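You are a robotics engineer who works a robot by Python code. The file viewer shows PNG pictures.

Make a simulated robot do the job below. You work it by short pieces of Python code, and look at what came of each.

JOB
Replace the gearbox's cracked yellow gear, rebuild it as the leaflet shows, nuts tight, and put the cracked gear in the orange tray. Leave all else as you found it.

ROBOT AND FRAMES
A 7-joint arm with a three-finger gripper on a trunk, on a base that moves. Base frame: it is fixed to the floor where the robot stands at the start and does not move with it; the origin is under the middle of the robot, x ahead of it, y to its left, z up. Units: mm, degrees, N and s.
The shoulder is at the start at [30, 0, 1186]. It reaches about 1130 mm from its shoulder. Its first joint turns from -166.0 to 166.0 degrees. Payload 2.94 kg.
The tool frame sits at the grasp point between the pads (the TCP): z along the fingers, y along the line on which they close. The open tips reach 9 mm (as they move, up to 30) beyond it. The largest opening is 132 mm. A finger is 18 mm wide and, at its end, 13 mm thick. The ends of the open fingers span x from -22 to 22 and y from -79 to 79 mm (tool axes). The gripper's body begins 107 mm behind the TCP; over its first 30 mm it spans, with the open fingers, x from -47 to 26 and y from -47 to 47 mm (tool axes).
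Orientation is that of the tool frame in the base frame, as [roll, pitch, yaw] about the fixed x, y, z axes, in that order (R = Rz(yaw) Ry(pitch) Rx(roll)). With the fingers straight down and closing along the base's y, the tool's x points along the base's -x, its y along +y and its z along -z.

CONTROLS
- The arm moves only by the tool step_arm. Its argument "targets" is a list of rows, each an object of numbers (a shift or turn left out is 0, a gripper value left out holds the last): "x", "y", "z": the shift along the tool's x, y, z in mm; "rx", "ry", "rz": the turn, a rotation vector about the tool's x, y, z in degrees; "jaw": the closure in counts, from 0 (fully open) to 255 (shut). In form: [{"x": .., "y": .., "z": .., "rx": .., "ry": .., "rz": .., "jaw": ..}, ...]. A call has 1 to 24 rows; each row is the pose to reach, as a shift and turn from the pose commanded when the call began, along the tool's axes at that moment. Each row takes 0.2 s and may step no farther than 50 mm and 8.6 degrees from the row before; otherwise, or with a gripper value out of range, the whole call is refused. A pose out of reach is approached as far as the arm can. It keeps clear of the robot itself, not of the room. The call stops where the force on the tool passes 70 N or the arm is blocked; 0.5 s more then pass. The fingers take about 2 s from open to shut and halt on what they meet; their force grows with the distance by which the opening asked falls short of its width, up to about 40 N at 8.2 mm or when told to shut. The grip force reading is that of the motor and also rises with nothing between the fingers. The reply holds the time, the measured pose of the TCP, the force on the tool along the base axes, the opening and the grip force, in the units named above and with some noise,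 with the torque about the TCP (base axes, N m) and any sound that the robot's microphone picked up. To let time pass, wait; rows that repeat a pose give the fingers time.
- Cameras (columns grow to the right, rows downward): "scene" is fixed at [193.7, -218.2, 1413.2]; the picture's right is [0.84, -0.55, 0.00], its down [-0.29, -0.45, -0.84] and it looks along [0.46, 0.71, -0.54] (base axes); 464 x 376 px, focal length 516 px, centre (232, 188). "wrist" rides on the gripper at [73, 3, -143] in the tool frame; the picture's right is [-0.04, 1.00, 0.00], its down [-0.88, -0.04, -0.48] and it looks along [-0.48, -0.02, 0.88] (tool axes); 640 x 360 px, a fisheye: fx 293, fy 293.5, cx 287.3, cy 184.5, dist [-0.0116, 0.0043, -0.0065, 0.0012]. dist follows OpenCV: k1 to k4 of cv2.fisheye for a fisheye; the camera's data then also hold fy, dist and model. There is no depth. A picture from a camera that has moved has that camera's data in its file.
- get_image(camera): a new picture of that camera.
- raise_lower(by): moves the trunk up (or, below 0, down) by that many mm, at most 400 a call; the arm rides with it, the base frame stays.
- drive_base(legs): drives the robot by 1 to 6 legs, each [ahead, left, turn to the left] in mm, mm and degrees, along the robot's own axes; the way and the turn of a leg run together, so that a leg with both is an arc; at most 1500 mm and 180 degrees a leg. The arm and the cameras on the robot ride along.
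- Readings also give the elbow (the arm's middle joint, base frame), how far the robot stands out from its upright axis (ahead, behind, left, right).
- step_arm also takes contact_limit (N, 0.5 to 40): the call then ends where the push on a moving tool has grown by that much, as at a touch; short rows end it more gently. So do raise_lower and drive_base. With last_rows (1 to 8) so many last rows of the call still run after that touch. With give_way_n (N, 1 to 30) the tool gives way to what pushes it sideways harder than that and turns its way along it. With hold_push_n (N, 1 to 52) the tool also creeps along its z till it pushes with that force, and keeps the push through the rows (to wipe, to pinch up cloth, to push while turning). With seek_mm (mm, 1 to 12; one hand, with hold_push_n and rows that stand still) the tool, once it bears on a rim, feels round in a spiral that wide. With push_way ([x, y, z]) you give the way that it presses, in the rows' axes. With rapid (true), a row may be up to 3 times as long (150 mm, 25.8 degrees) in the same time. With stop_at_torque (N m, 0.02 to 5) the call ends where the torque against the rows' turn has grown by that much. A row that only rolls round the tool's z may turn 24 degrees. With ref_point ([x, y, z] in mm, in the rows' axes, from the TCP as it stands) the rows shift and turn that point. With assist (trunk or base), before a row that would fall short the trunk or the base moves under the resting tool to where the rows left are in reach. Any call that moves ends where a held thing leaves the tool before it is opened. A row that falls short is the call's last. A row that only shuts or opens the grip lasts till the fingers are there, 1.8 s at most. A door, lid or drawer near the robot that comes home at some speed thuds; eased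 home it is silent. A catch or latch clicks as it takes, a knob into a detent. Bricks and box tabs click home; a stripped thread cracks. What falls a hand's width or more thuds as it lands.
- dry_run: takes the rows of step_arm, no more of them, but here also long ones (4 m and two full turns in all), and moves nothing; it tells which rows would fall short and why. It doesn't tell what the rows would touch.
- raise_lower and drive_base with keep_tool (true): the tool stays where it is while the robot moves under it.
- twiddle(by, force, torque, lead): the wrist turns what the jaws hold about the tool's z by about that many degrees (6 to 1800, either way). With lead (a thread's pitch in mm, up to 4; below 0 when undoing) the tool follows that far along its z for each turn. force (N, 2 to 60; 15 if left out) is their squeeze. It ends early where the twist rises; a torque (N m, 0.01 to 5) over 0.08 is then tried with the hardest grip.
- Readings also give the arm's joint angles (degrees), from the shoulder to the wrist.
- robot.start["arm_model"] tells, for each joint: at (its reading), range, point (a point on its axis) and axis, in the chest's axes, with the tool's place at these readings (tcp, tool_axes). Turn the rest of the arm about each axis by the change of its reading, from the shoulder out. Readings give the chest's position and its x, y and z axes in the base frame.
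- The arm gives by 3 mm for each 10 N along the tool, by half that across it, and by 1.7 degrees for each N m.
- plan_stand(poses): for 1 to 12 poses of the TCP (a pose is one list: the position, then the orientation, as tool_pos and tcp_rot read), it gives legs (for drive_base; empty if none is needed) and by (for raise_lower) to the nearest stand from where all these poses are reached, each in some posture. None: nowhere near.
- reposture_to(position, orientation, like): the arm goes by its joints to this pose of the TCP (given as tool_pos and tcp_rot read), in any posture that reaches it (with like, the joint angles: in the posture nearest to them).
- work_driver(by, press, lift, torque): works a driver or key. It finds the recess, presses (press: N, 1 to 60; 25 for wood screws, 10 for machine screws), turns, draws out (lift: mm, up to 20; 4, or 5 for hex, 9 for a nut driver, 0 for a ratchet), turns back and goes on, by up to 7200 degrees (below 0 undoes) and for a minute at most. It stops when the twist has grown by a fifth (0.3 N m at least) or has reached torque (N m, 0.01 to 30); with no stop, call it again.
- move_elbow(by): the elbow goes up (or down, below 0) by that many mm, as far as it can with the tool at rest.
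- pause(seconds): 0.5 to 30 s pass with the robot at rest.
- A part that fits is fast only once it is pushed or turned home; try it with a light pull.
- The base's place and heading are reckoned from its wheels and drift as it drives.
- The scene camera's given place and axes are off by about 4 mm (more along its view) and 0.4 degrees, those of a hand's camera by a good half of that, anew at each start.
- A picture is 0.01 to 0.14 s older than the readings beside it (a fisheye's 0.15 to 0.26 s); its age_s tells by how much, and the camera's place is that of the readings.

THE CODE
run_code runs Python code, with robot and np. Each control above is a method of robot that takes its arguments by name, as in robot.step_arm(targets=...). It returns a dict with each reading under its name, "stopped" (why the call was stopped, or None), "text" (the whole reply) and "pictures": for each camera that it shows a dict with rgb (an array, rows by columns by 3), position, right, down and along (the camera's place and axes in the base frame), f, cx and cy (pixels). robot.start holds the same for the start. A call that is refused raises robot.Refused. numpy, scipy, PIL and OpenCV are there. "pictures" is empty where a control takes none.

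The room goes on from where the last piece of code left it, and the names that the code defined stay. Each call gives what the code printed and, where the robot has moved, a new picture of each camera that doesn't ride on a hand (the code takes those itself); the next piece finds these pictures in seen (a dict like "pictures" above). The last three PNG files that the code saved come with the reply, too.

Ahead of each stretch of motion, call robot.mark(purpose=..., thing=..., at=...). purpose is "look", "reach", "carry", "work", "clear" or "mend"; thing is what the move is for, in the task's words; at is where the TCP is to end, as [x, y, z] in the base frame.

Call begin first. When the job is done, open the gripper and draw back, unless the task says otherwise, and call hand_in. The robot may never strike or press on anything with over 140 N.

Request:
begin()

```text
The code runs in /workdir/runs/start0.
t: 0.0
tool_pos: [417.4, 273.5, 1096.3]
tcp_rot: [-179.9, 0.0, 179.9]
ft_force: [0.7, -0.9, 0.1]
ft_torque: [0.0, -0.02, 0.02]
opening: 131.9
finger_force: 0.2
joint angles: [-35.2, -2.2, 26.9, 104.5, 0.0, 50.7, 35.2]
elbow: [131.3, 72.7, 1596.3]
trunk travel left (down, up): [-250.0, 290.0]
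robot x, y, heading: [1.0, 0.2, 0.1]
stands out: [483.0, 270.0, 362.0, 270.0]
chest position: [3.7, 3.2, 1184.4]
chest axes: [[1.0, 0.0, -0.003], [0.0, 1.0, -0.0027], [0.003, 0.0027, 1.0]]
at 0 s; pictures: scene
```

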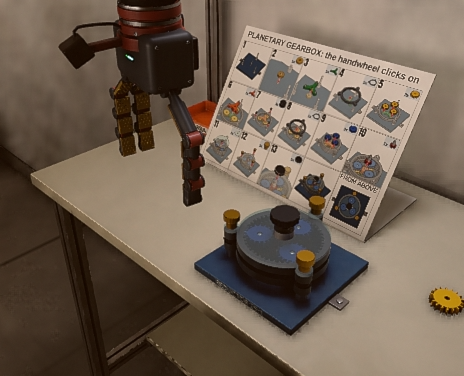

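```python
import numpy as np, cv2, json
from PIL import Image
print(robot.start.keys())
print(robot.start['arm_model'])
print(robot.start['text'])
s=robot.get_image(camera='scene'); w=robot.get_image(camera='wrist')
print(s.keys(), w.keys())
ps=s['pictures']['scene']; pw=w['pictures']['wrist']
print({k:v for k,v in ps.items() if k!='rgb'});print({k:v for k,v in pw.items() if k!='rgb'})
Image.fromarray(ps['rgb']).resize((464*3,376*3),Image.LANCZOS).save('s.png')
Image.fromarray(pw['rgb']).resize((1280,720),Image.LANCZOS).save('w.png')
```

```text
dict_keys(['stopped', 'text', 't', 'tool_pos', 'tcp_rot', 'ft_force', 'ft_torque', 'opening', 'finger_force', 'joint angles', 'elbow', 'trunk travel left (down, up)', 'robot x, y, heading', 'stands out', 'chest position', 'chest axes', 'pictures', 'arm_model'])
{'at': [-35.18, -2.19, 26.87, 104.48, 0.02, 50.69, 35.16], 'range': [[-164.0, 164.0], [-84.0, 118.0], [-26.0, 95.0], [2.0, 147.0], [-164.0, 164.0], [-115.0, 115.0], [-172.0, 172.0]], 'point': [[27.0, -2.7, -176.8], [26.4, -3.2, 1.1], [18.8, -8.7, 224.6], [125.4, 66.4, 410.9], [230.8, 140.6, 360.2], [409.2, 266.5, 183.8], [409.5, 266.8, 113.8]], 'axis': [[0.003, 0.0027, -1.0], [-0.5761, 0.8174, 0.0005], [-0.5761, 0.8174, 0.0005], [-0.5761, 0.8174, 0.0005], [0.6356, 0.4483, -0.6285], [-0.576, 0.8175, 0.0007], [0.0049, 0.0043, -1.0]], 'slides': [False, False, False, False, False, False, False], 'tcp': [410.5, 267.6, -84.2], 'tool_axes': [[-1.0, -0.0001, -0.0049], [-0.0001, 1.0, 0.0043], [0.0049, 0.0043, -1.0]]}
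t: 0.0
tool_pos: [417.4, 273.5, 1096.3]
tcp_rot: [-179.9, 0.0, 179.9]
ft_force: [0.7, -0.9, 0.1]
ft_torque: [0.0, -0.02, 0.02]
opening: 131.9
finger_force: 0.2
joint angles: [-35.2, -2.2, 26.9, 104.5, 0.0, 50.7, 35.2]
elbow: [131.3, 72.7, 1596.3]
trunk travel left (down, up): [-250.0, 290.0]
robot x, y, heading: [1.0, 0.2, 0.1]
stands out: [483.0, 270.0, 362.0, 270.0]
chest position: [3.7, 3.2, 1184.4]
chest axes: [[1.0, 0.0, -0.003], [0.0, 1.0, -0.0027], [0.003, 0.0027, 1.0]]
dict_keys(['stopped', 'text', 'taken', 'pictures']) dict_keys(['stopped', 'text', 'taken', 'pictures'])
{'position': array([ 193.7, -218.2, 1413.2]), 'right': array([ 0.8378, -0.546 ,  0.    ]), 'down': array([-0.2929, -0.4495, -0.8439]), 'along': array([ 0.4607,  0.707 , -0.5365]), 'f': 516.5, 'cx': 232.0, 'cy': 188.0, 'age_s': 0.086}
{'position': array([ 343.4,  276.6, 1239.2]), 'right': array([ 0.0441,  0.9991, -0.0024]), 'down': array([ 0.8794, -0.0377,  0.4746]), 'along': array([ 0.474 , -0.023 , -0.8802]), 'f': 293.0, 'cx': 287.3, 'cy': 184.5, 'fy': 293.5, 'dist': array([-0.0116,  0.0043, -0.0065,  0.0012]), 'model': 'fisheye', 'age_s': 0.207}
at 0 s; pictures: s.png, w.png
```

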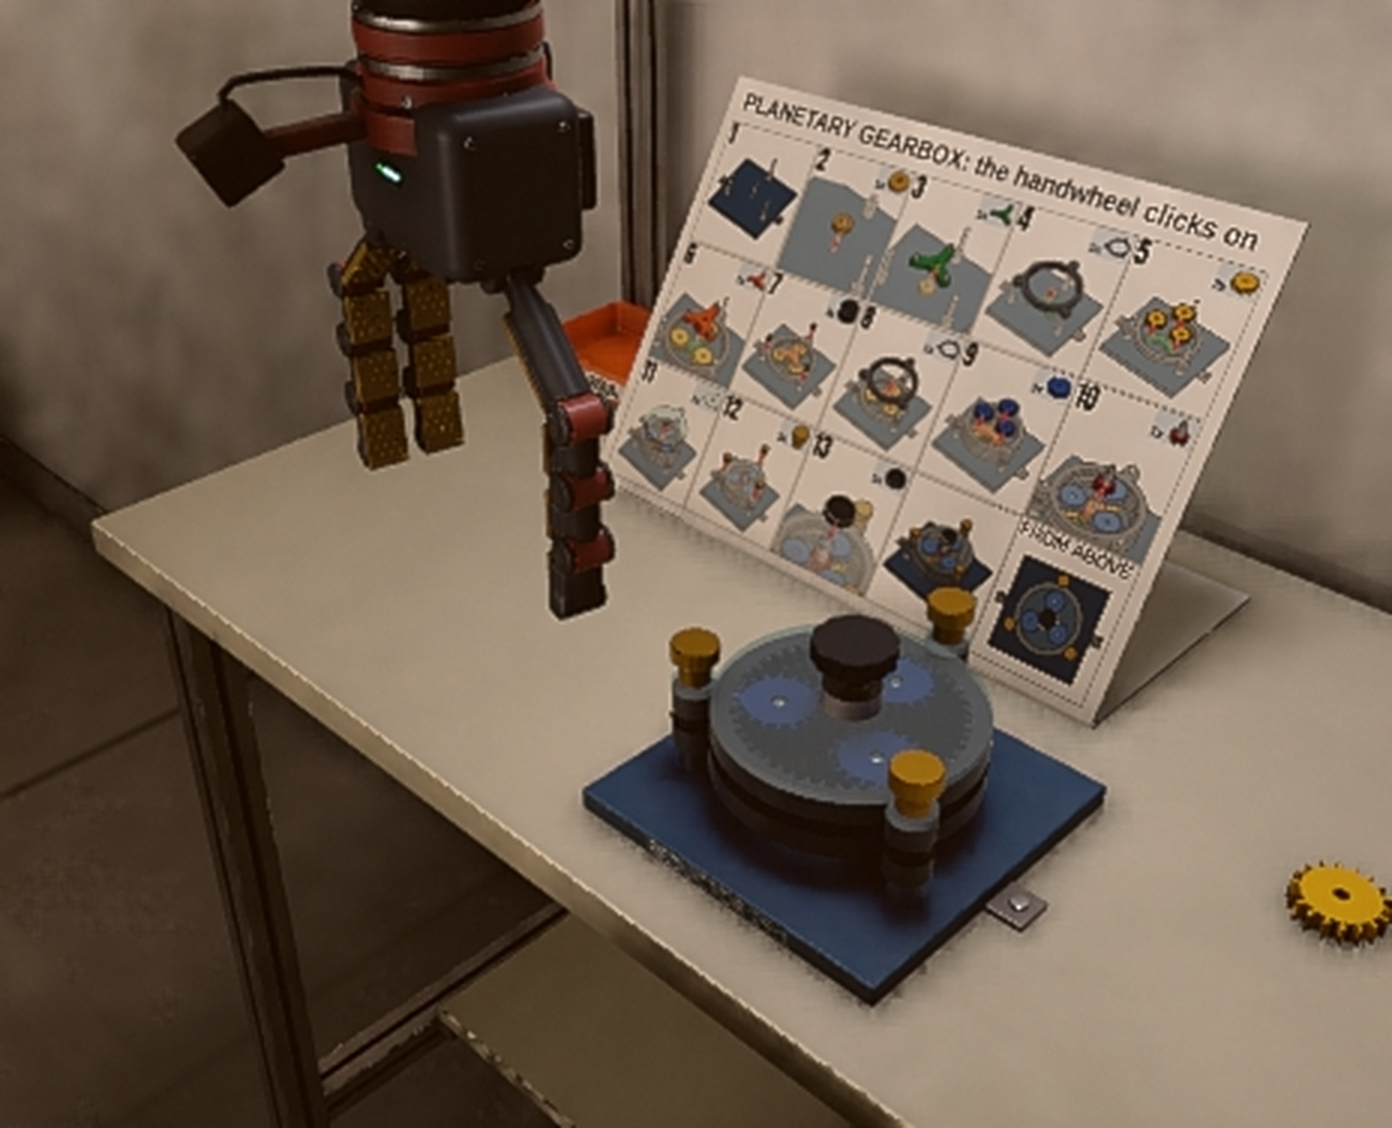

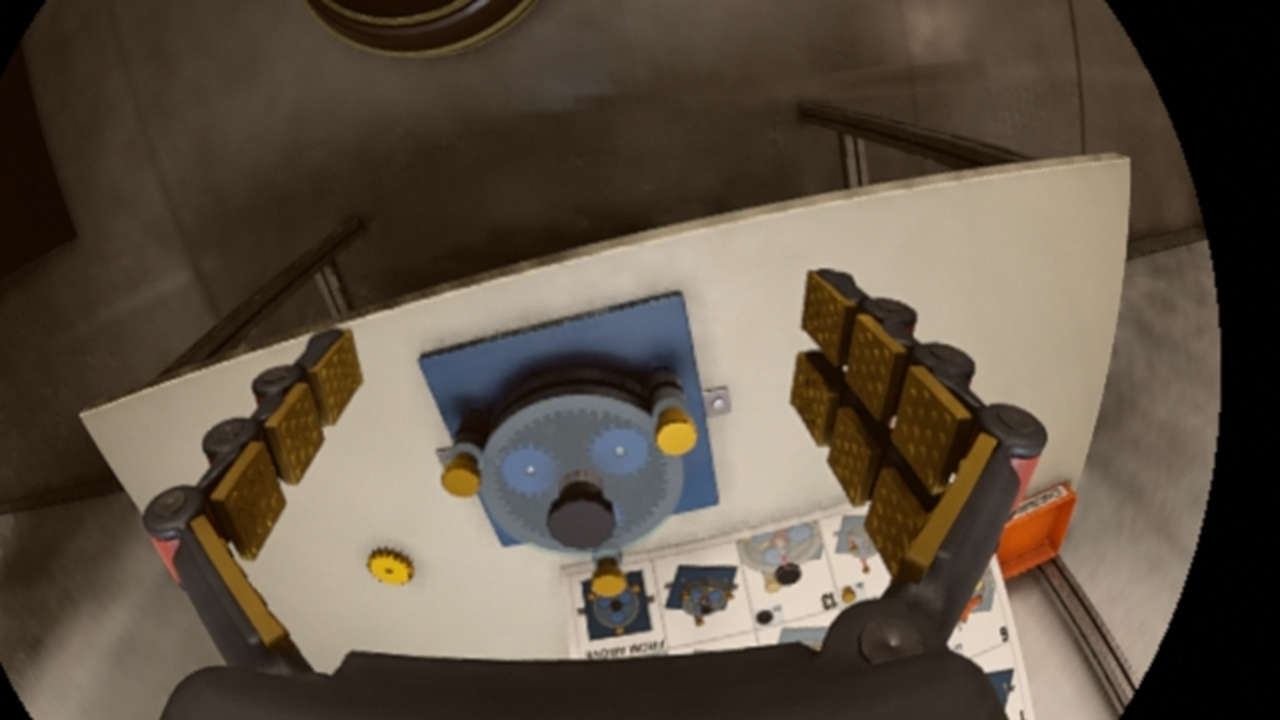

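```python
from scipy.spatial.transform import Rotation as Rot
def grab(cam,n=6):
    ims=[];p=None
    for i in range(n):
        p=robot.get_image(camera=cam)['pictures'][cam]; ims.append(p['rgb'].astype(float))
    q=dict(p); q['rgb']=np.mean(ims,0); return q
def crop(p,x0,y0,x1,y1,sc,name,gain=1.0,gamma=1.0,grid=0):
    a=np.clip(np.asarray(p['rgb'],float)/255*gain,0,1)**gamma*255
    a=a[y0:y1,x0:x1].astype(np.float32)
    b=cv2.resize(a,None,fx=sc,fy=sc,interpolation=cv2.INTER_CUBIC)
    b=np.clip(b,0,255).astype(np.uint8).copy()
    if grid:
        for x in range((x0//grid+1)*grid,x1,grid):
            X=int((x-x0+.5)*sc); cv2.line(b,(X,0),(X,8),(0,255,0),1); cv2.putText(b,str(x),(X-12,20),0,0.4,(0,255,0),1)
        for y in range((y0//grid+1)*grid,y1,grid):
            Y=int((y-y0+.5)*sc); cv2.line(b,(0,Y),(8,Y),(0,255,0),1); cv2.putText(b,str(y),(10,Y+4),0,0.4,(0,255,0),1)
    Image.fromarray(b).save(name); return b
S0=grab('scene',12); W0=grab('wrist',12)
crop(S0,195,20,440,245,6,'a.png',1.2,0.85)
crop(S0,185,185,380,340,7,'b.png',1.3,0.7,10)
crop(W0,170,130,400,330,6,'c.png',1.2,0.8,10)
```

```text
at 0 s; pictures: a.png, b.png, c.png
```

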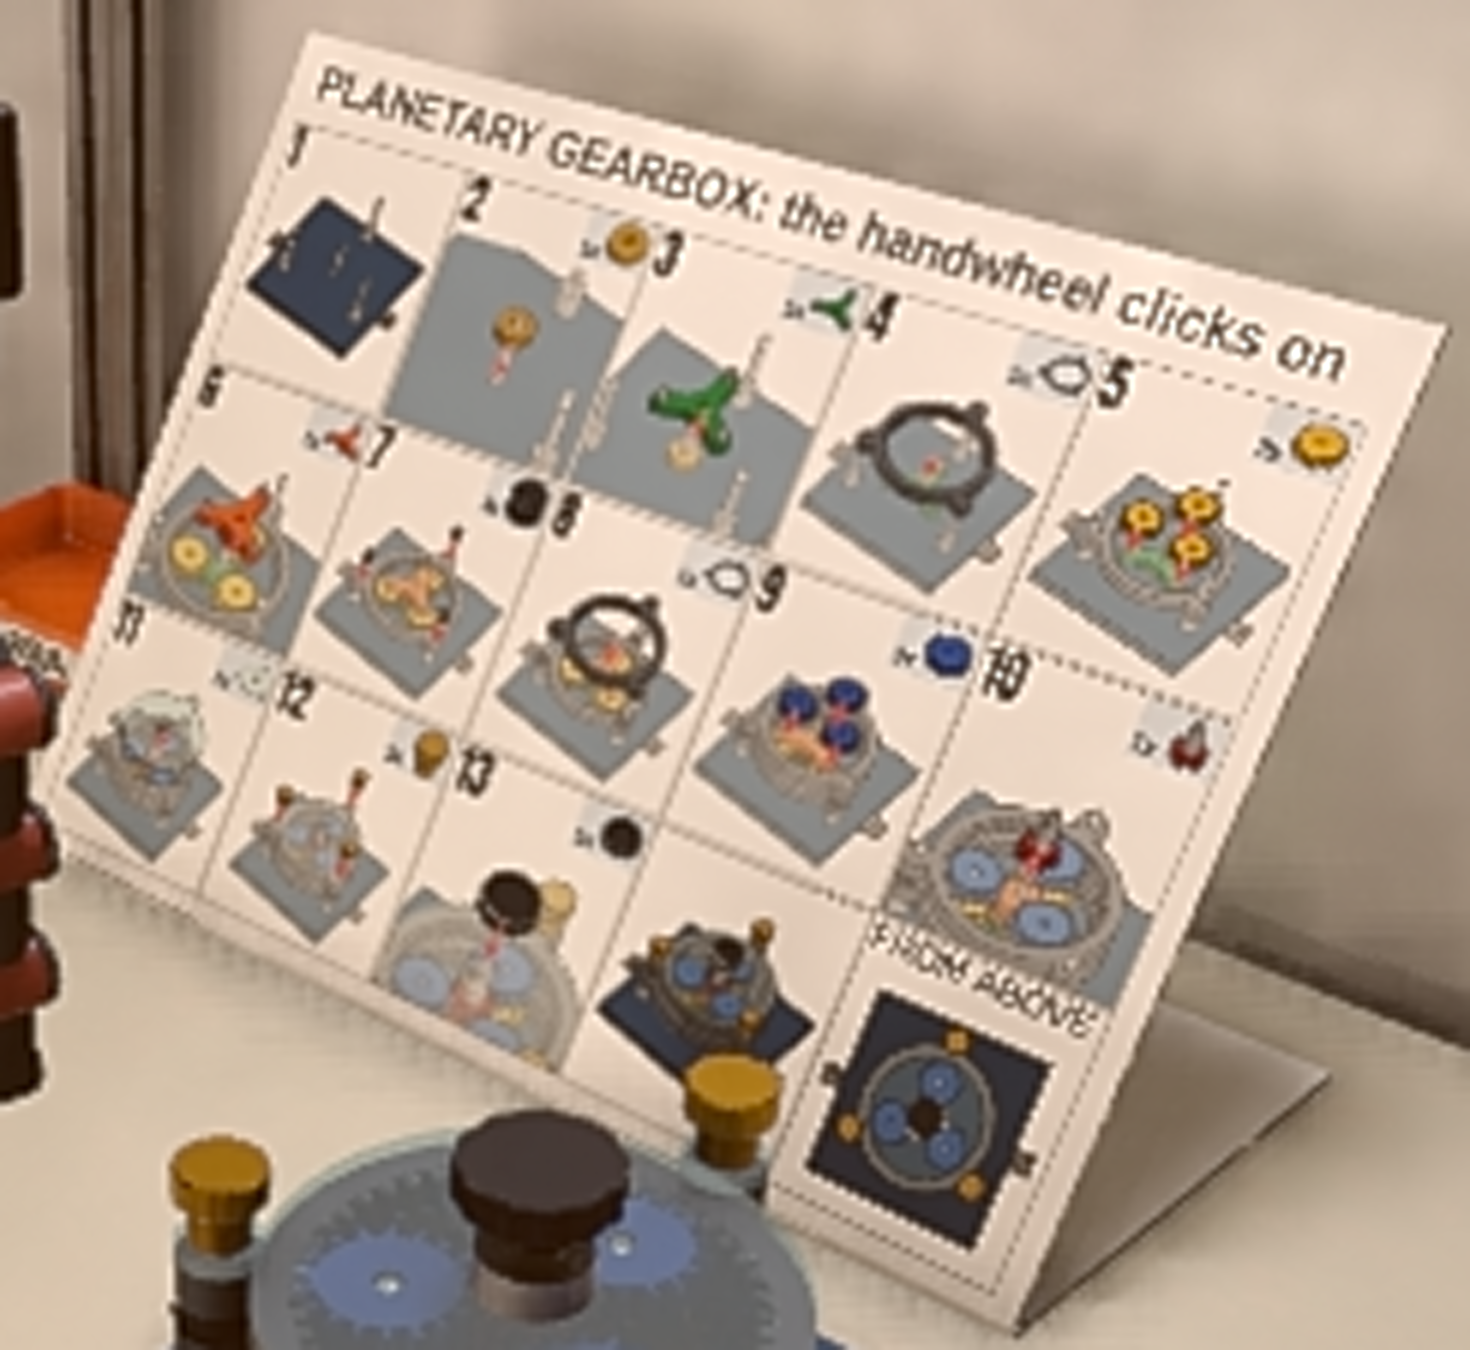

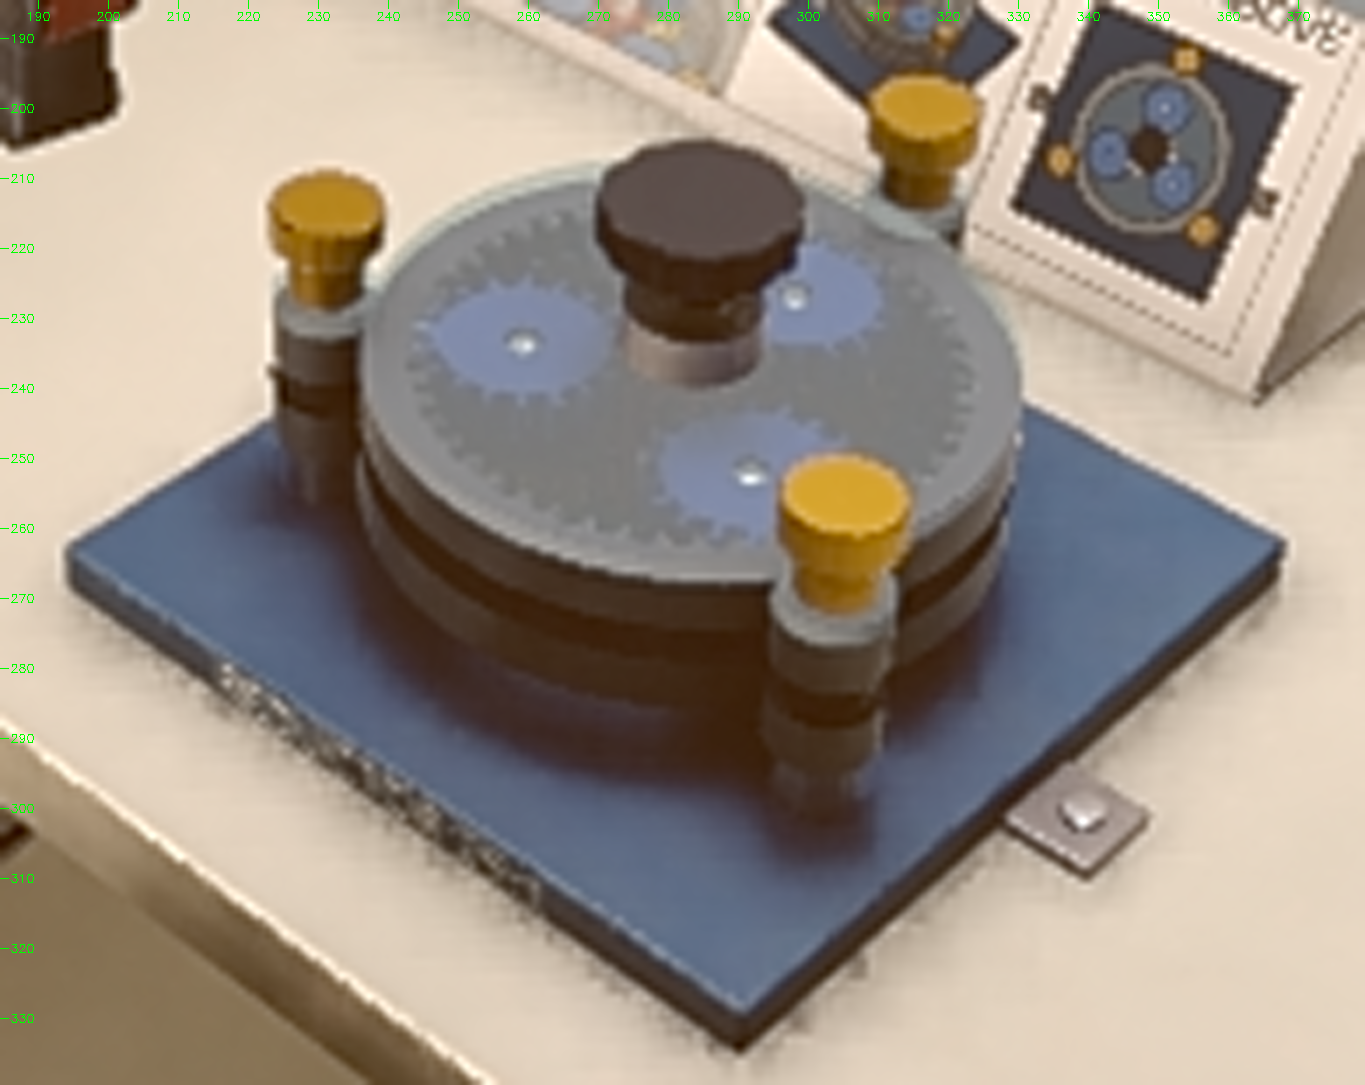

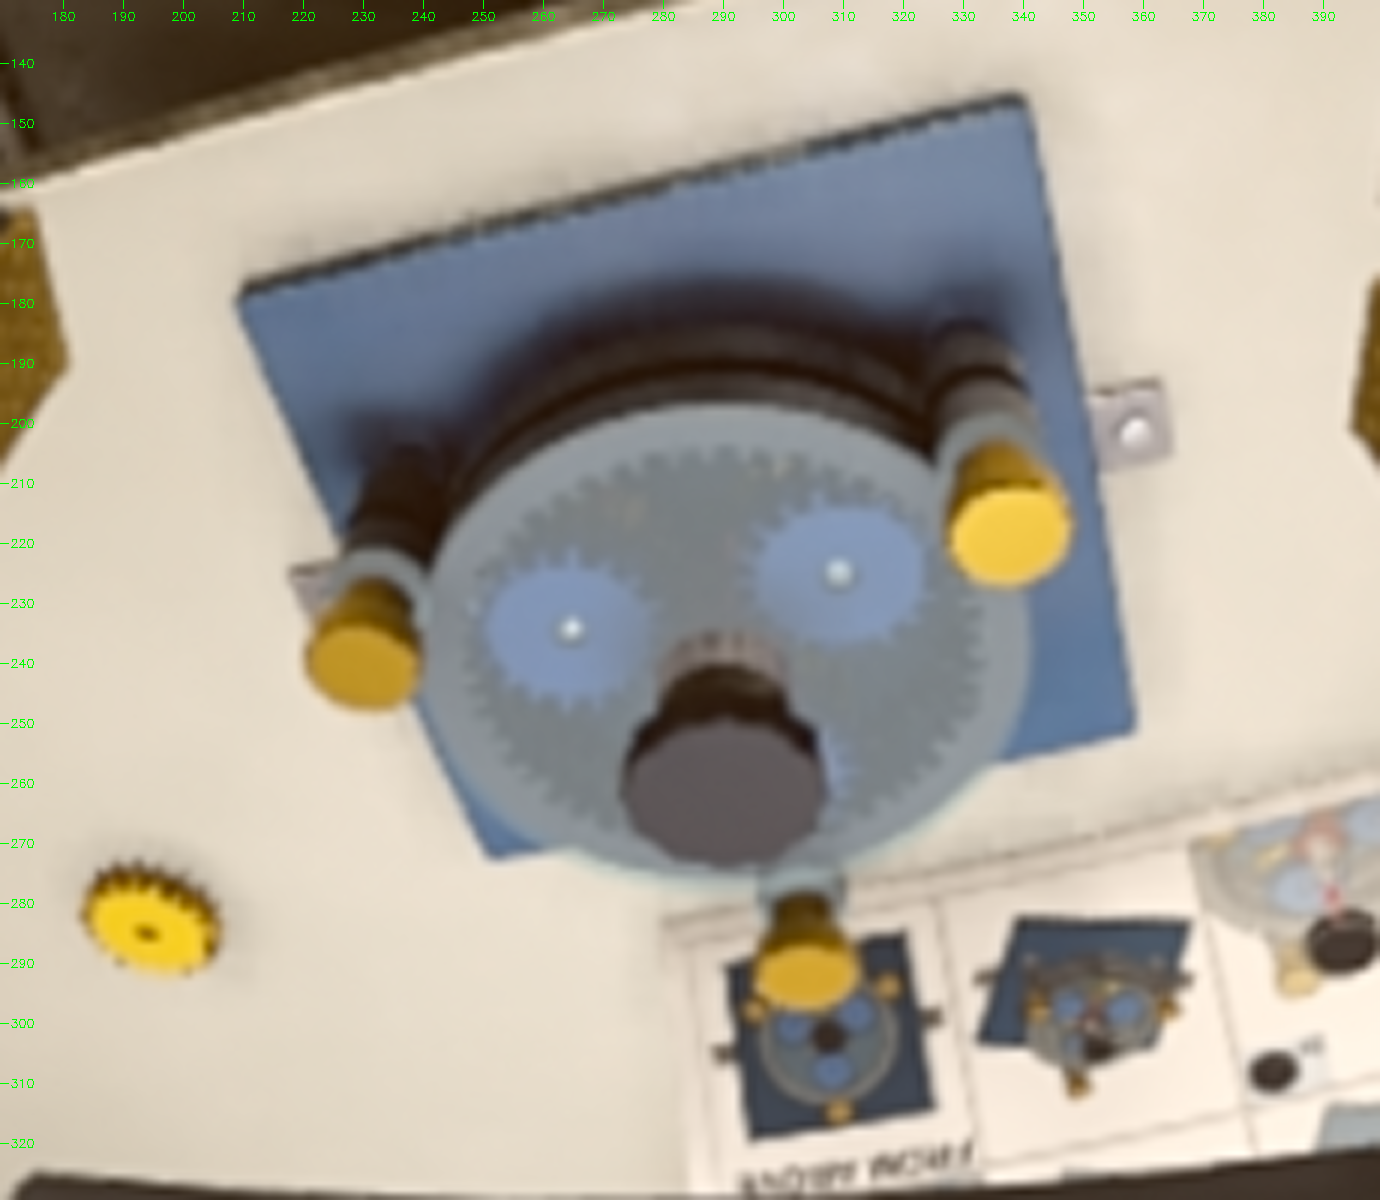

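```python
def ray(p,u,v):
    if p.get('model')=='fisheye':
        x=(u-p['cx'])/p['f']; y=(v-p['cy'])/p['fy']; td=np.hypot(x,y); k=p['dist']; t=td
        for i in range(10):
            t=td/(1+k[0]*t**2+k[1]*t**4+k[2]*t**6+k[3]*t**8)
        s=np.sin(t)/max(td,1e-9); d=np.array([x*s,y*s,np.cos(t)])
    else:
        d=np.array([(u-p['cx'])/p['f'],(v-p['cy'])/p['f'],1.]); d/=np.linalg.norm(d)
    return np.array(p['position'],float), d[0]*np.array(p['right'])+d[1]*np.array(p['down'])+d[2]*np.array(p['along'])
def proj(p,P):
    P=np.atleast_2d(np.array(P,float))-p['position']
    x=P@p['right'];y=P@p['down'];z=P@p['along']
    if p.get('model')=='fisheye':
        r=np.hypot(x,y); t=np.arctan2(r,z);k=p['dist']; td=t*(1+k[0]*t**2+k[1]*t**4+k[2]*t**6+k[3]*t**8)
        s=td/np.maximum(r,1e-9); return np.c_[p['cx']+p['f']*x*s,p['cy']+p['fy']*y*s]
    return np.c_[p['cx']+p['f']*x/z,p['cy']+p['f']*y/z]
def onz(p,u,v,z):
    o,d=ray(p,u,v); return o+d*(z-o[2])/d[2]
def tri(obs):
    A=np.zeros((3,3));b=np.zeros(3)
    for p,u,v in obs:
        o,d=ray(p,u,v);M=np.eye(3)-np.outer(d,d);A+=M;b+=M@o
    X=np.linalg.solve(A,b)
    return X,[np.round(proj(p,X)[0]-[u,v],1) for p,u,v in obs]
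np.set_printoptions(precision=2,suppress=True,linewidth=160)
def sb(X,Y): return (185+X/7-.5,185+Y/7-.5)
def wc(X,Y): return (170+X/6-.5,130+Y/6-.5)
pts={'nutL':(sb(327,207),wc(1010,537)),'nutR':(sb(845,497),wc(363,668)),'nutB':(sb(925,106),wc(806,977)),
'wheel':(sb(700,201),wc(724,795)),'pinL':(sb(523,343),wc(840,571)),'pinR':(sb(750,475),wc(572,629)),
'cFL':(sb(67,549),wc(1026,105)),'cFR':(sb(740,1015),wc(236,301)),'cBR':(sb(1285,543),wc(492,860)),'screwR':(sb(1083,810),None)}
for k,(a,b) in pts.items():
    if b: print(k,*tri([(S0,*a),(W0,*b)]))
print('spare',*tri([(S0,1340/3-.5,893/3-.5),(W0,*wc(147,933))]))
```

```text
nutL [548.05 327.92 951.74] [array([-0.1, -0. ]), array([-0.1, -0. ])]
nutR [580.58 190.98 949.  ] [array([-0.6,  0.6]), array([-0.1,  0.9])]
nutB [683.01 285.54 951.27] [array([-0.6,  0.9]), array([0. , 1.1])]
wheel [603.39 268.06 966.38] [array([-0.5,  0.5]), array([-0. ,  0.8])]
pinL [577.89 295.22 921.72] [array([-0.5,  0.4]), array([-0.1,  0.7])]
pinR [593.19 233.58 919.79] [array([-0.5,  0.4]), array([-0.1,  0.6])]
cFL [486.36 341.24 872.73] [array([-0. , -0.1]), array([-0. , -0.1])]
cFR [530.41 152.48 868.43] [array([-0.2,  0.1]), array([-0.1,  0.2])]
cBR [721.74 194.44 868.44] [array([-0.5,  0.6]), array([-0.1,  0.7])]
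spare [759.5   74.86 868.69] [array([-0.8,  1. ]), array([-0. ,  0.9])]
at 0 s; pictures: none, as the robot has not moved
```

```python
def ortho(p,x0,x1,y0,y1,z,sc,name=None,gain=1.0,gamma=1.0,grid=0):
    # picture: up = +x, left = +y
    xs=x1-(np.arange(int((x1-x0)*sc))+.5)/sc; ys=y1-(np.arange(int((y1-y0)*sc))+.5)/sc
    X,Y=np.meshgrid(xs,ys,indexing='ij'); uv=proj(p,np.c_[X.ravel(),Y.ravel(),np.full(X.size,z)]).astype(np.float32)
    a=(np.clip(np.asarray(p['rgb'],float)/255*gain,0,1)**gamma*255).astype(np.float32)
    b=cv2.remap(a,uv[:,0].reshape(X.shape),uv[:,1].reshape(X.shape),cv2.INTER_CUBIC)
    b=np.clip(b,0,255).astype(np.uint8).copy()
    if grid:
        for x in np.arange(np.ceil(x0/grid)*grid,x1,grid):
            r=int((x1-x)*sc); cv2.putText(b,'%d'%x,(2,r+4),0,0.4,(0,255,0),1)
            for y in np.arange(np.ceil(y0/grid)*grid,y1,grid):
                c=int((y1-y)*sc); cv2.drawMarker(b,(c,r),(0,255,0),cv2.MARKER_CROSS,5,1)
        for y in np.arange(np.ceil(y0/grid)*grid,y1,grid):
            cv2.putText(b,'%d'%y,(int((y1-y)*sc)-12,12),0,0.4,(0,255,0),1)
    if name: Image.fromarray(b).save(name)
    return b
ortho(W0,300,1000,-300,950,860,1.1,'a.png',1.1,.8,50)
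ortho(S0,300,1000,-300,950,860,1.1,'b.png',1.1,.8,50)
ortho(W0,500,710,165,375,919,5,'c.png',1.3,1,20)
```

```text
at 0 s; pictures: a.png, b.png, c.png
```

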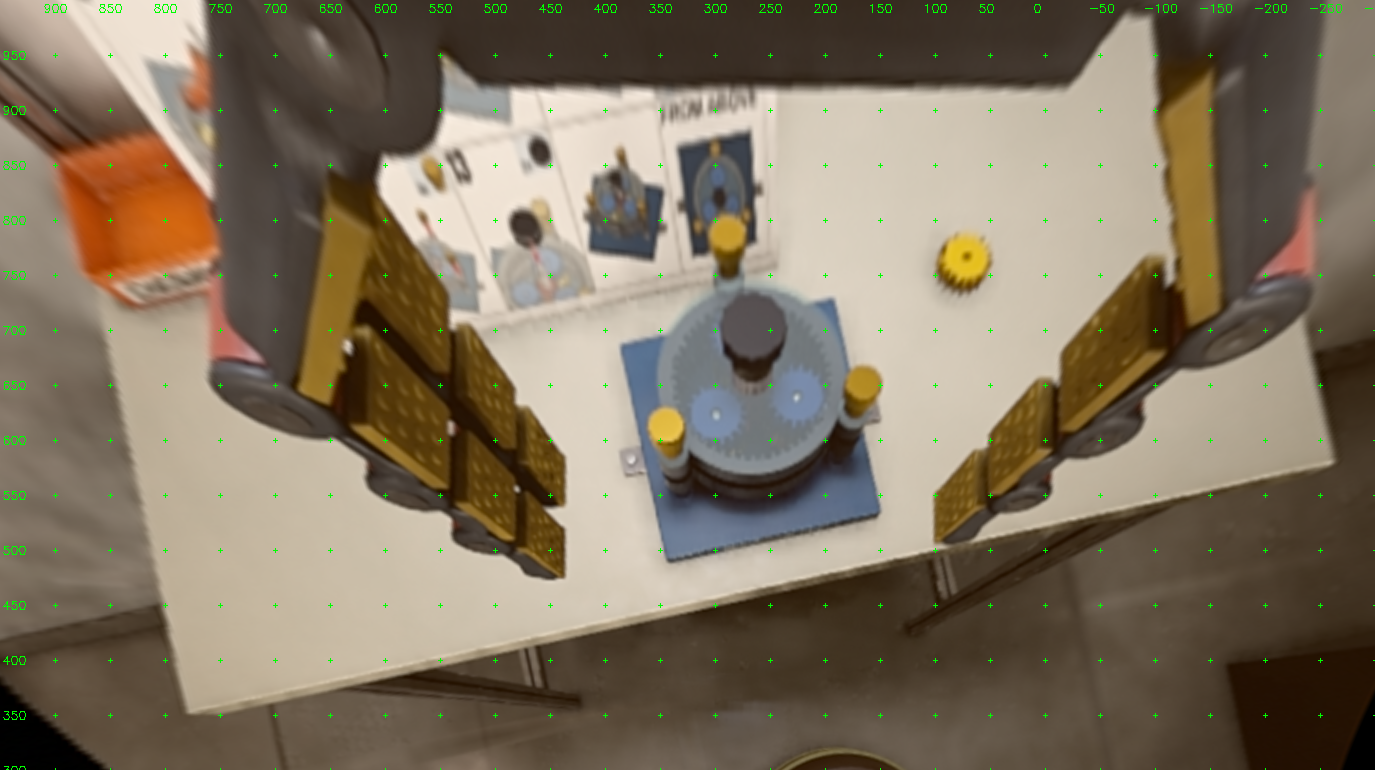

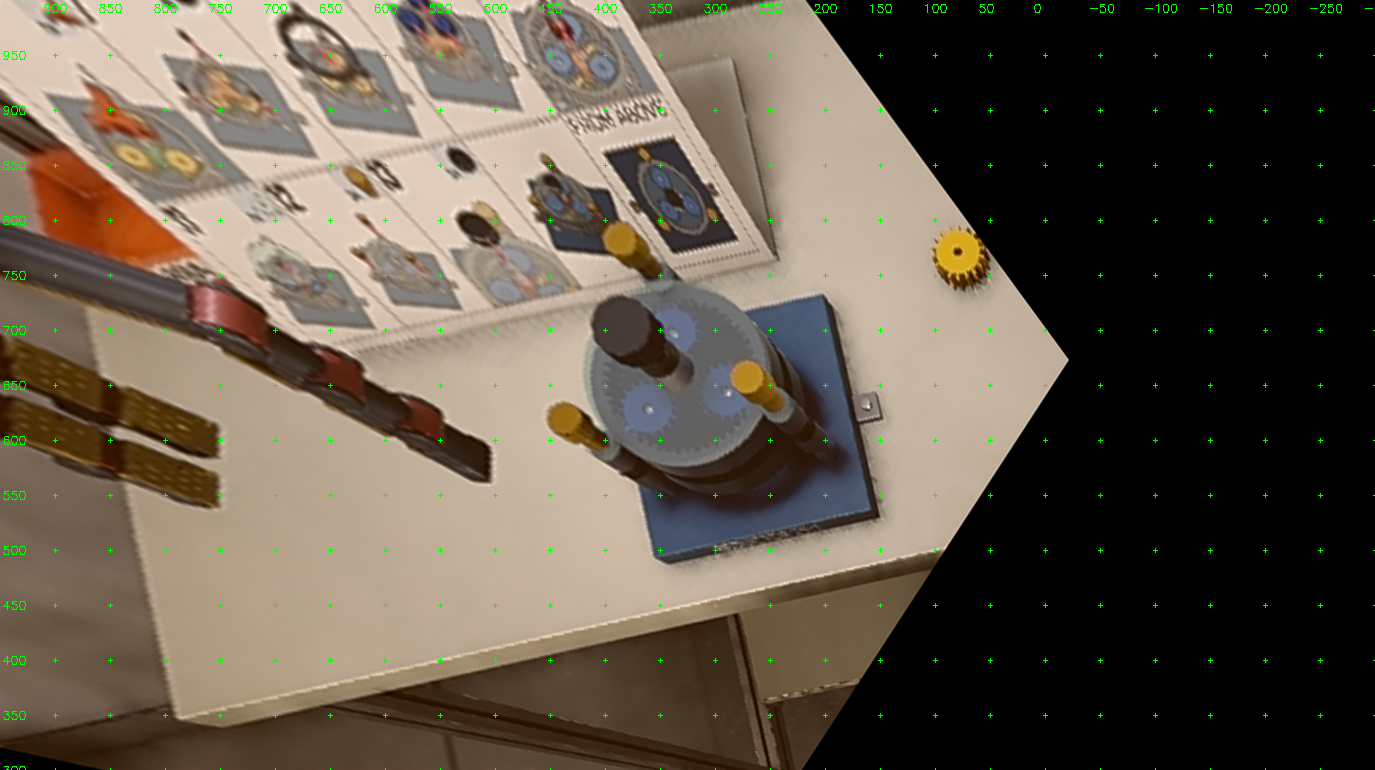

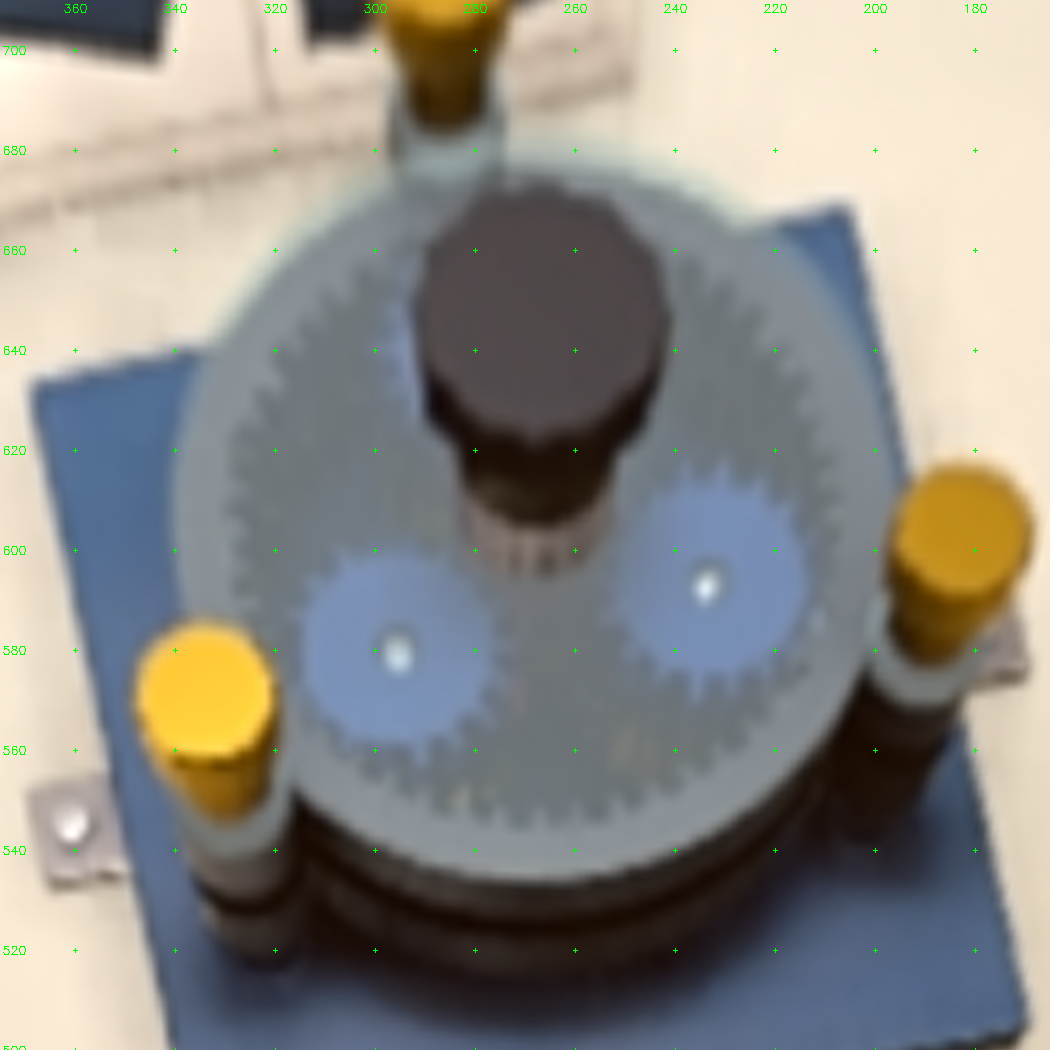

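```python
for i in range(5):
    r=robot.get_image(camera='wrist'); p=r['pictures']['wrist']; print(p['position'],np.round(p['along']*1000,1),np.round(p['right']*1000,1),r['taken'])
print(r['text'])
def RM(rpy): return Rot.from_euler('xyz',rpy,degrees=True).as_matrix()
def Rz(a): return Rot.from_euler('z',a,degrees=True).as_matrix()
R0=np.diag([-1.,1,-1])
def Rdown(a): return Rz(a)@R0
class St: pass
st=St(); st.p=np.array(robot.start['tool_pos'],float); st.R=RM(robot.start['tcp_rot']); st.last=robot.start; st.jaw=0
def row(p,R,jaw=None):
    d=st.R.T@(np.array(p,float)-st.p); rv=Rot.from_matrix(st.R.T@R).as_rotvec(degrees=True)
    o=dict(x=float(d[0]),y=float(d[1]),z=float(d[2]),rx=float(rv[0]),ry=float(rv[1]),rz=float(rv[2]))
    if jaw is not None: o['jaw']=float(jaw)
    return o
for P in [(604,268,960),(760,75,880),(560,540,880),(480,620,880),(640,-150,880),(790,790,930)]:
    print(P,robot.dry_run(targets=[row(P,Rdown(13))])['text'])
crop(S0,120,0,250,215,6,'a.png',1.5,0.7,10)
crop(S0,420,275,464,325,16,'b.png',1.2,0.8,10)
crop(W0,480,220,560,310,10,'c.png',1.2,0.8,10)
```

```text
[ 343.4  276.6 1239.2] [ 474.   -23.  -880.2] [ 44.1 999.1  -2.4] 
[ 343.4  276.6 1239.2] [ 474.   -23.  -880.2] [ 44.1 999.1  -2.4] 
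[ 343.4  276.6 1239.2] [ 474.   -23.  -880.2] [ 44.1 999.1  -2.4] 
[ 343.4  276.6 1239.2] [ 474.   -23.  -880.2] [ 44.1 999.1  -2.4] 
[ 343.4  276.6 1239.2] [ 474.   -23.  -880.2] [ 44.1 999.1  -2.4] 
taken
(604, 268, 960) every row is in reach
(760, 75, 880) every row is in reach
(560, 540, 880) every row is in reach
(480, 620, 880) every row is in reach
(640, -150, 880) every row is in reach
(790, 790, 930) would fall short: row 1 (row 1: the arm is stretched; short by 242.0 mm and 5.0 degrees; no clear posture reaches the last pose from here; it does with the base 212.0 mm ahead and 212.0 to the left; with assist the robot looks for a place from which the rows are in reach)
at 0 s; pictures: scene, a.png, b.png, c.png
```

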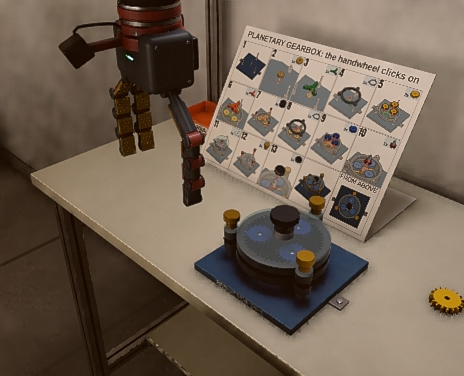

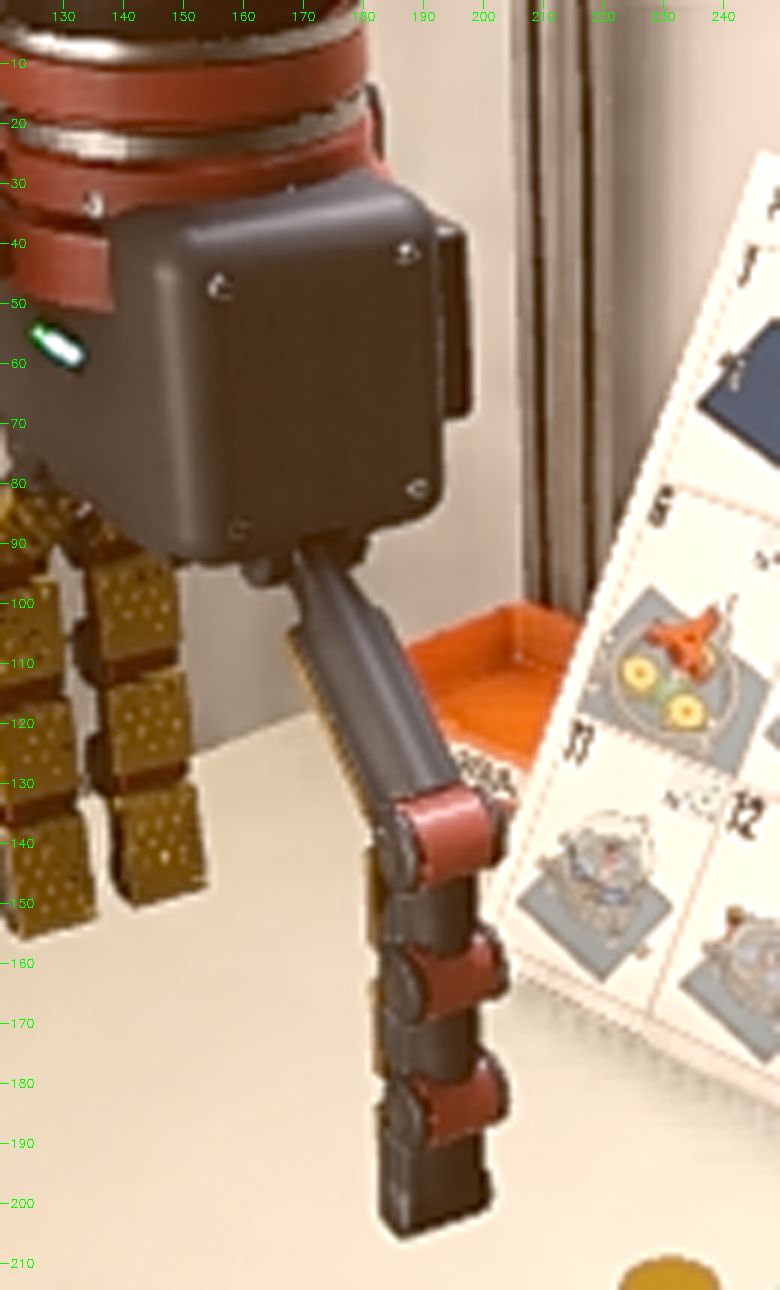

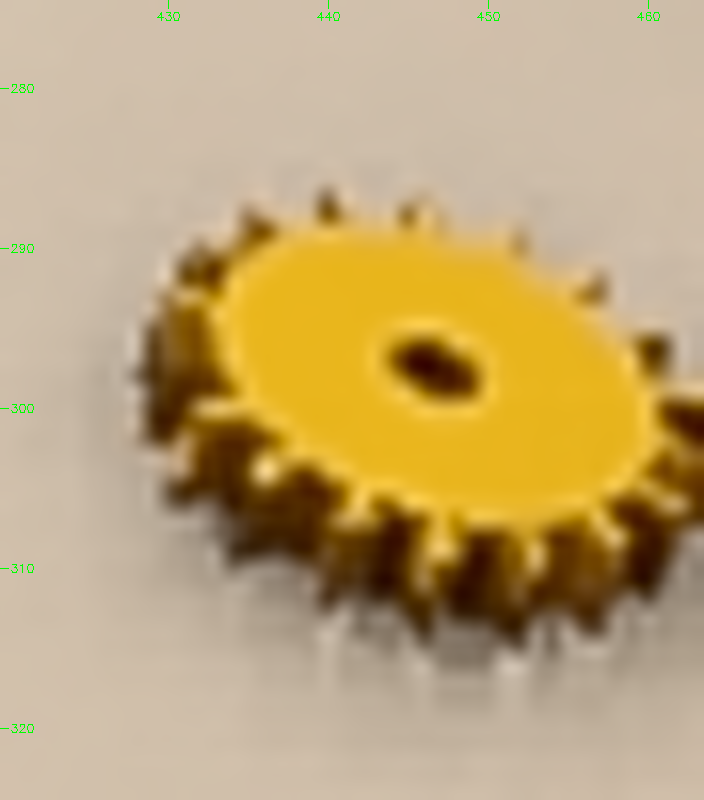

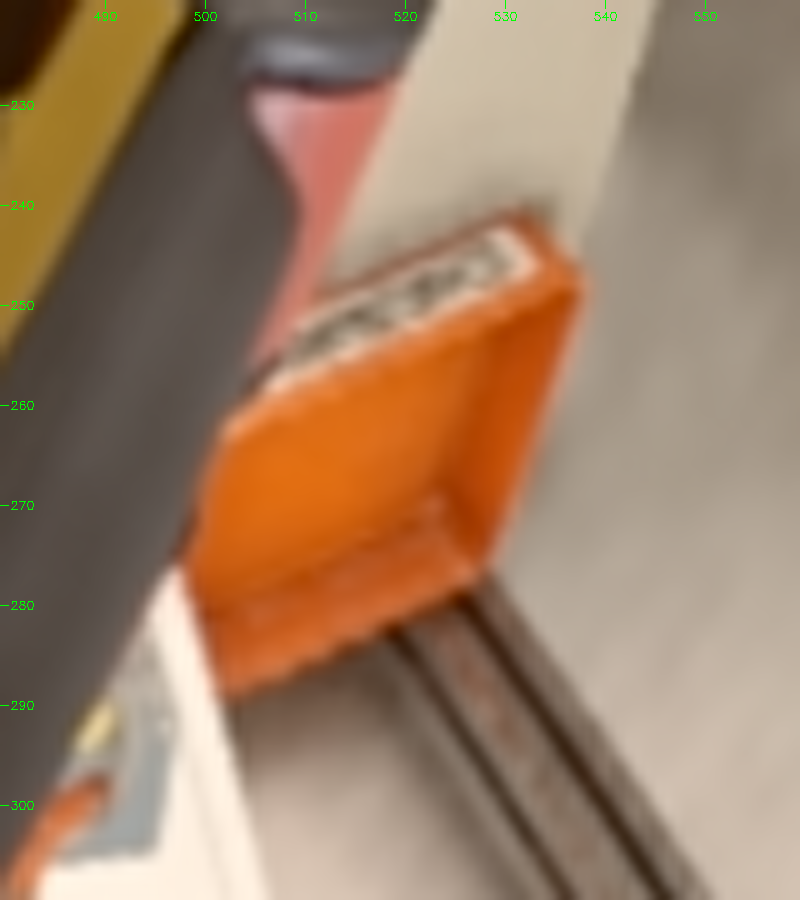

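```python
from scipy.spatial.transform import Slerp
LOG=[]
def rd(r):
    st.last=r; st.mp=np.array(r['tool_pos'],float); st.mR=RM(r['tcp_rot']); LOG.append({k:v for k,v in r.items() if k!='pictures'})
def yaw_of(R):
    M=R@R0.T; return np.degrees(np.arctan2(M[1,0],M[0,0]))
def rep(r,tag=''):
    e=Rot.from_matrix(st.mR@st.R.T).as_rotvec(degrees=True)
    print(tag,'t',r['t'],'pos',st.mp,'cmd',st.p,'yaw %.1f'%yaw_of(st.mR),'rerr',e,'F',r['ft_force'],'T',r['ft_torque'],'open',r['opening'],'ff',r['finger_force'],'stop:',r['stopped'])
    known=('t:','tool_pos','tcp_rot','ft_force','ft_torque','opening','finger_force','joint angles','elbow','trunk travel','robot x','stands out','chest')
    for l in r['text'].split('\n'):
        if not l.startswith(known): print('   >',l)
def send(poses,tag='',**kw):
    # poses: list of (p,R,jaw)
    r=None
    for i in range(0,len(poses),24):
        ch=poses[i:i+24]
        r=robot.step_arm(targets=[row(*q) for q in ch],**kw); rd(r)
        for q in ch:
            if q[2] is not None: st.jaw=q[2]
        if r['stopped'] or 'hold_push_n' in kw or 'give_way_n' in kw:
            st.p=st.mp.copy(); st.R=st.mR.copy()
            if r['stopped']: break
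        else: st.p=np.array(ch[-1][0],float); st.R=ch[-1][1]
    rep(r,tag); return r
def plan(wps,v=36,acc=14,w=7.0,blend=25,vend=None):
    # wps: list of (p,R,jaw); smooth rows through them (v in mm/row, acc in mm/row^2)
    P=[st.p]+[np.array(q[0],float) for q in wps]; Rs=[st.R]
    for q in wps: Rs.append(q[1] if q[1] is not None else Rs[-1])
    J=[st.jaw]
    for q in wps: J.append(q[2] if len(q)>2 and q[2] is not None else J[-1])
    L=[max(np.linalg.norm(P[i+1]-P[i]),np.degrees(Rot.from_matrix(Rs[i].T@Rs[i+1]).magnitude())*v/w,abs(J[i+1]-J[i])*v/40,1e-3) for i in range(len(wps))]
    S=np.r_[0,np.cumsum(L)]; tot=S[-1]
    sl=Slerp(S,Rot.from_matrix(np.array(Rs))); PA=np.array(P)
    def lin(s): return np.array([np.interp(s,S,PA[:,k]) for k in range(3)])
    def pos(s):
        for i in range(1,len(S)-1):
            b=min(blend,L[i-1]/2,L[i]/2)
            if abs(s-S[i])<b:
                t=(s-S[i]+b)/(2*b); return (1-t)**2*lin(S[i]-b)+2*t*(1-t)*PA[i]+t*t*lin(S[i]+b)
        return lin(s)
    vp=min(v,np.sqrt(acc*tot)); ta=vp/acc; T=tot/vp+ta; n=max(1,int(np.ceil(T)))
    out=[]
    for k in range(1,n+1):
        t=T*k/n
        s=.5*acc*t*t if t<ta else (tot-.5*acc*(T-t)**2 if t>T-ta else vp*(t-ta/2))
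        s=min(max(s,0),tot)
        out.append((pos(s),sl(s).as_matrix(),float(np.interp(s,S,J))))
    return out
def go(wps,tag='',v=36,acc=14,w=7.0,blend=25,hold=0,**kw):
    ps=plan(wps,v,acc,w,blend); ps+= [ps[-1]]*hold
    return send(ps,tag,**kw)
PICS={}
def snap(name,n=6):
    w=grab('wrist',n); s=grab('scene',n)
    for q in (w,s): q['tp']=st.mp.copy(); q['tR']=st.mR.copy(); q['open']=st.last['opening']
    PICS[name]=(w,s); return w,s
rd(robot.start)
for q in (W0,S0): q['tp']=st.mp.copy(); q['tR']=st.mR.copy(); q['open']=131.9
PICS['0']=(W0,S0)
G=np.array([604.,268.])
robot.mark(purpose='reach',thing='handwheel',at=[604,268,982])
go([((604,268,1025),Rdown(13),125)],hold=2)
w,s=snap('1')
crop(w,0,0,640,360,2,'a.png',1.1,.85)
crop(w,160,70,430,330,5,'b.png',1.2,.8,10)
crop(s,200,100,370,320,5,'c.png',1.3,.7,10)
```

```text
t 3.2 pos [ 600.6  269.1 1025.8] cmd [ 604.  268. 1025.] yaw 13.2 rerr [-0.12  0.07  0.2 ] F [-0.5, -0.4, -0.7] T [0.0, -0.01, 0.02] open 67.0 ff 0.0 stop: None
   > mean force: [0.12, -0.08, -0.05]
   > joints allow a turn about the tool's z of: [160.0, -180.0]
at 3 s; pictures: scene, a.png, b.png, c.png
```

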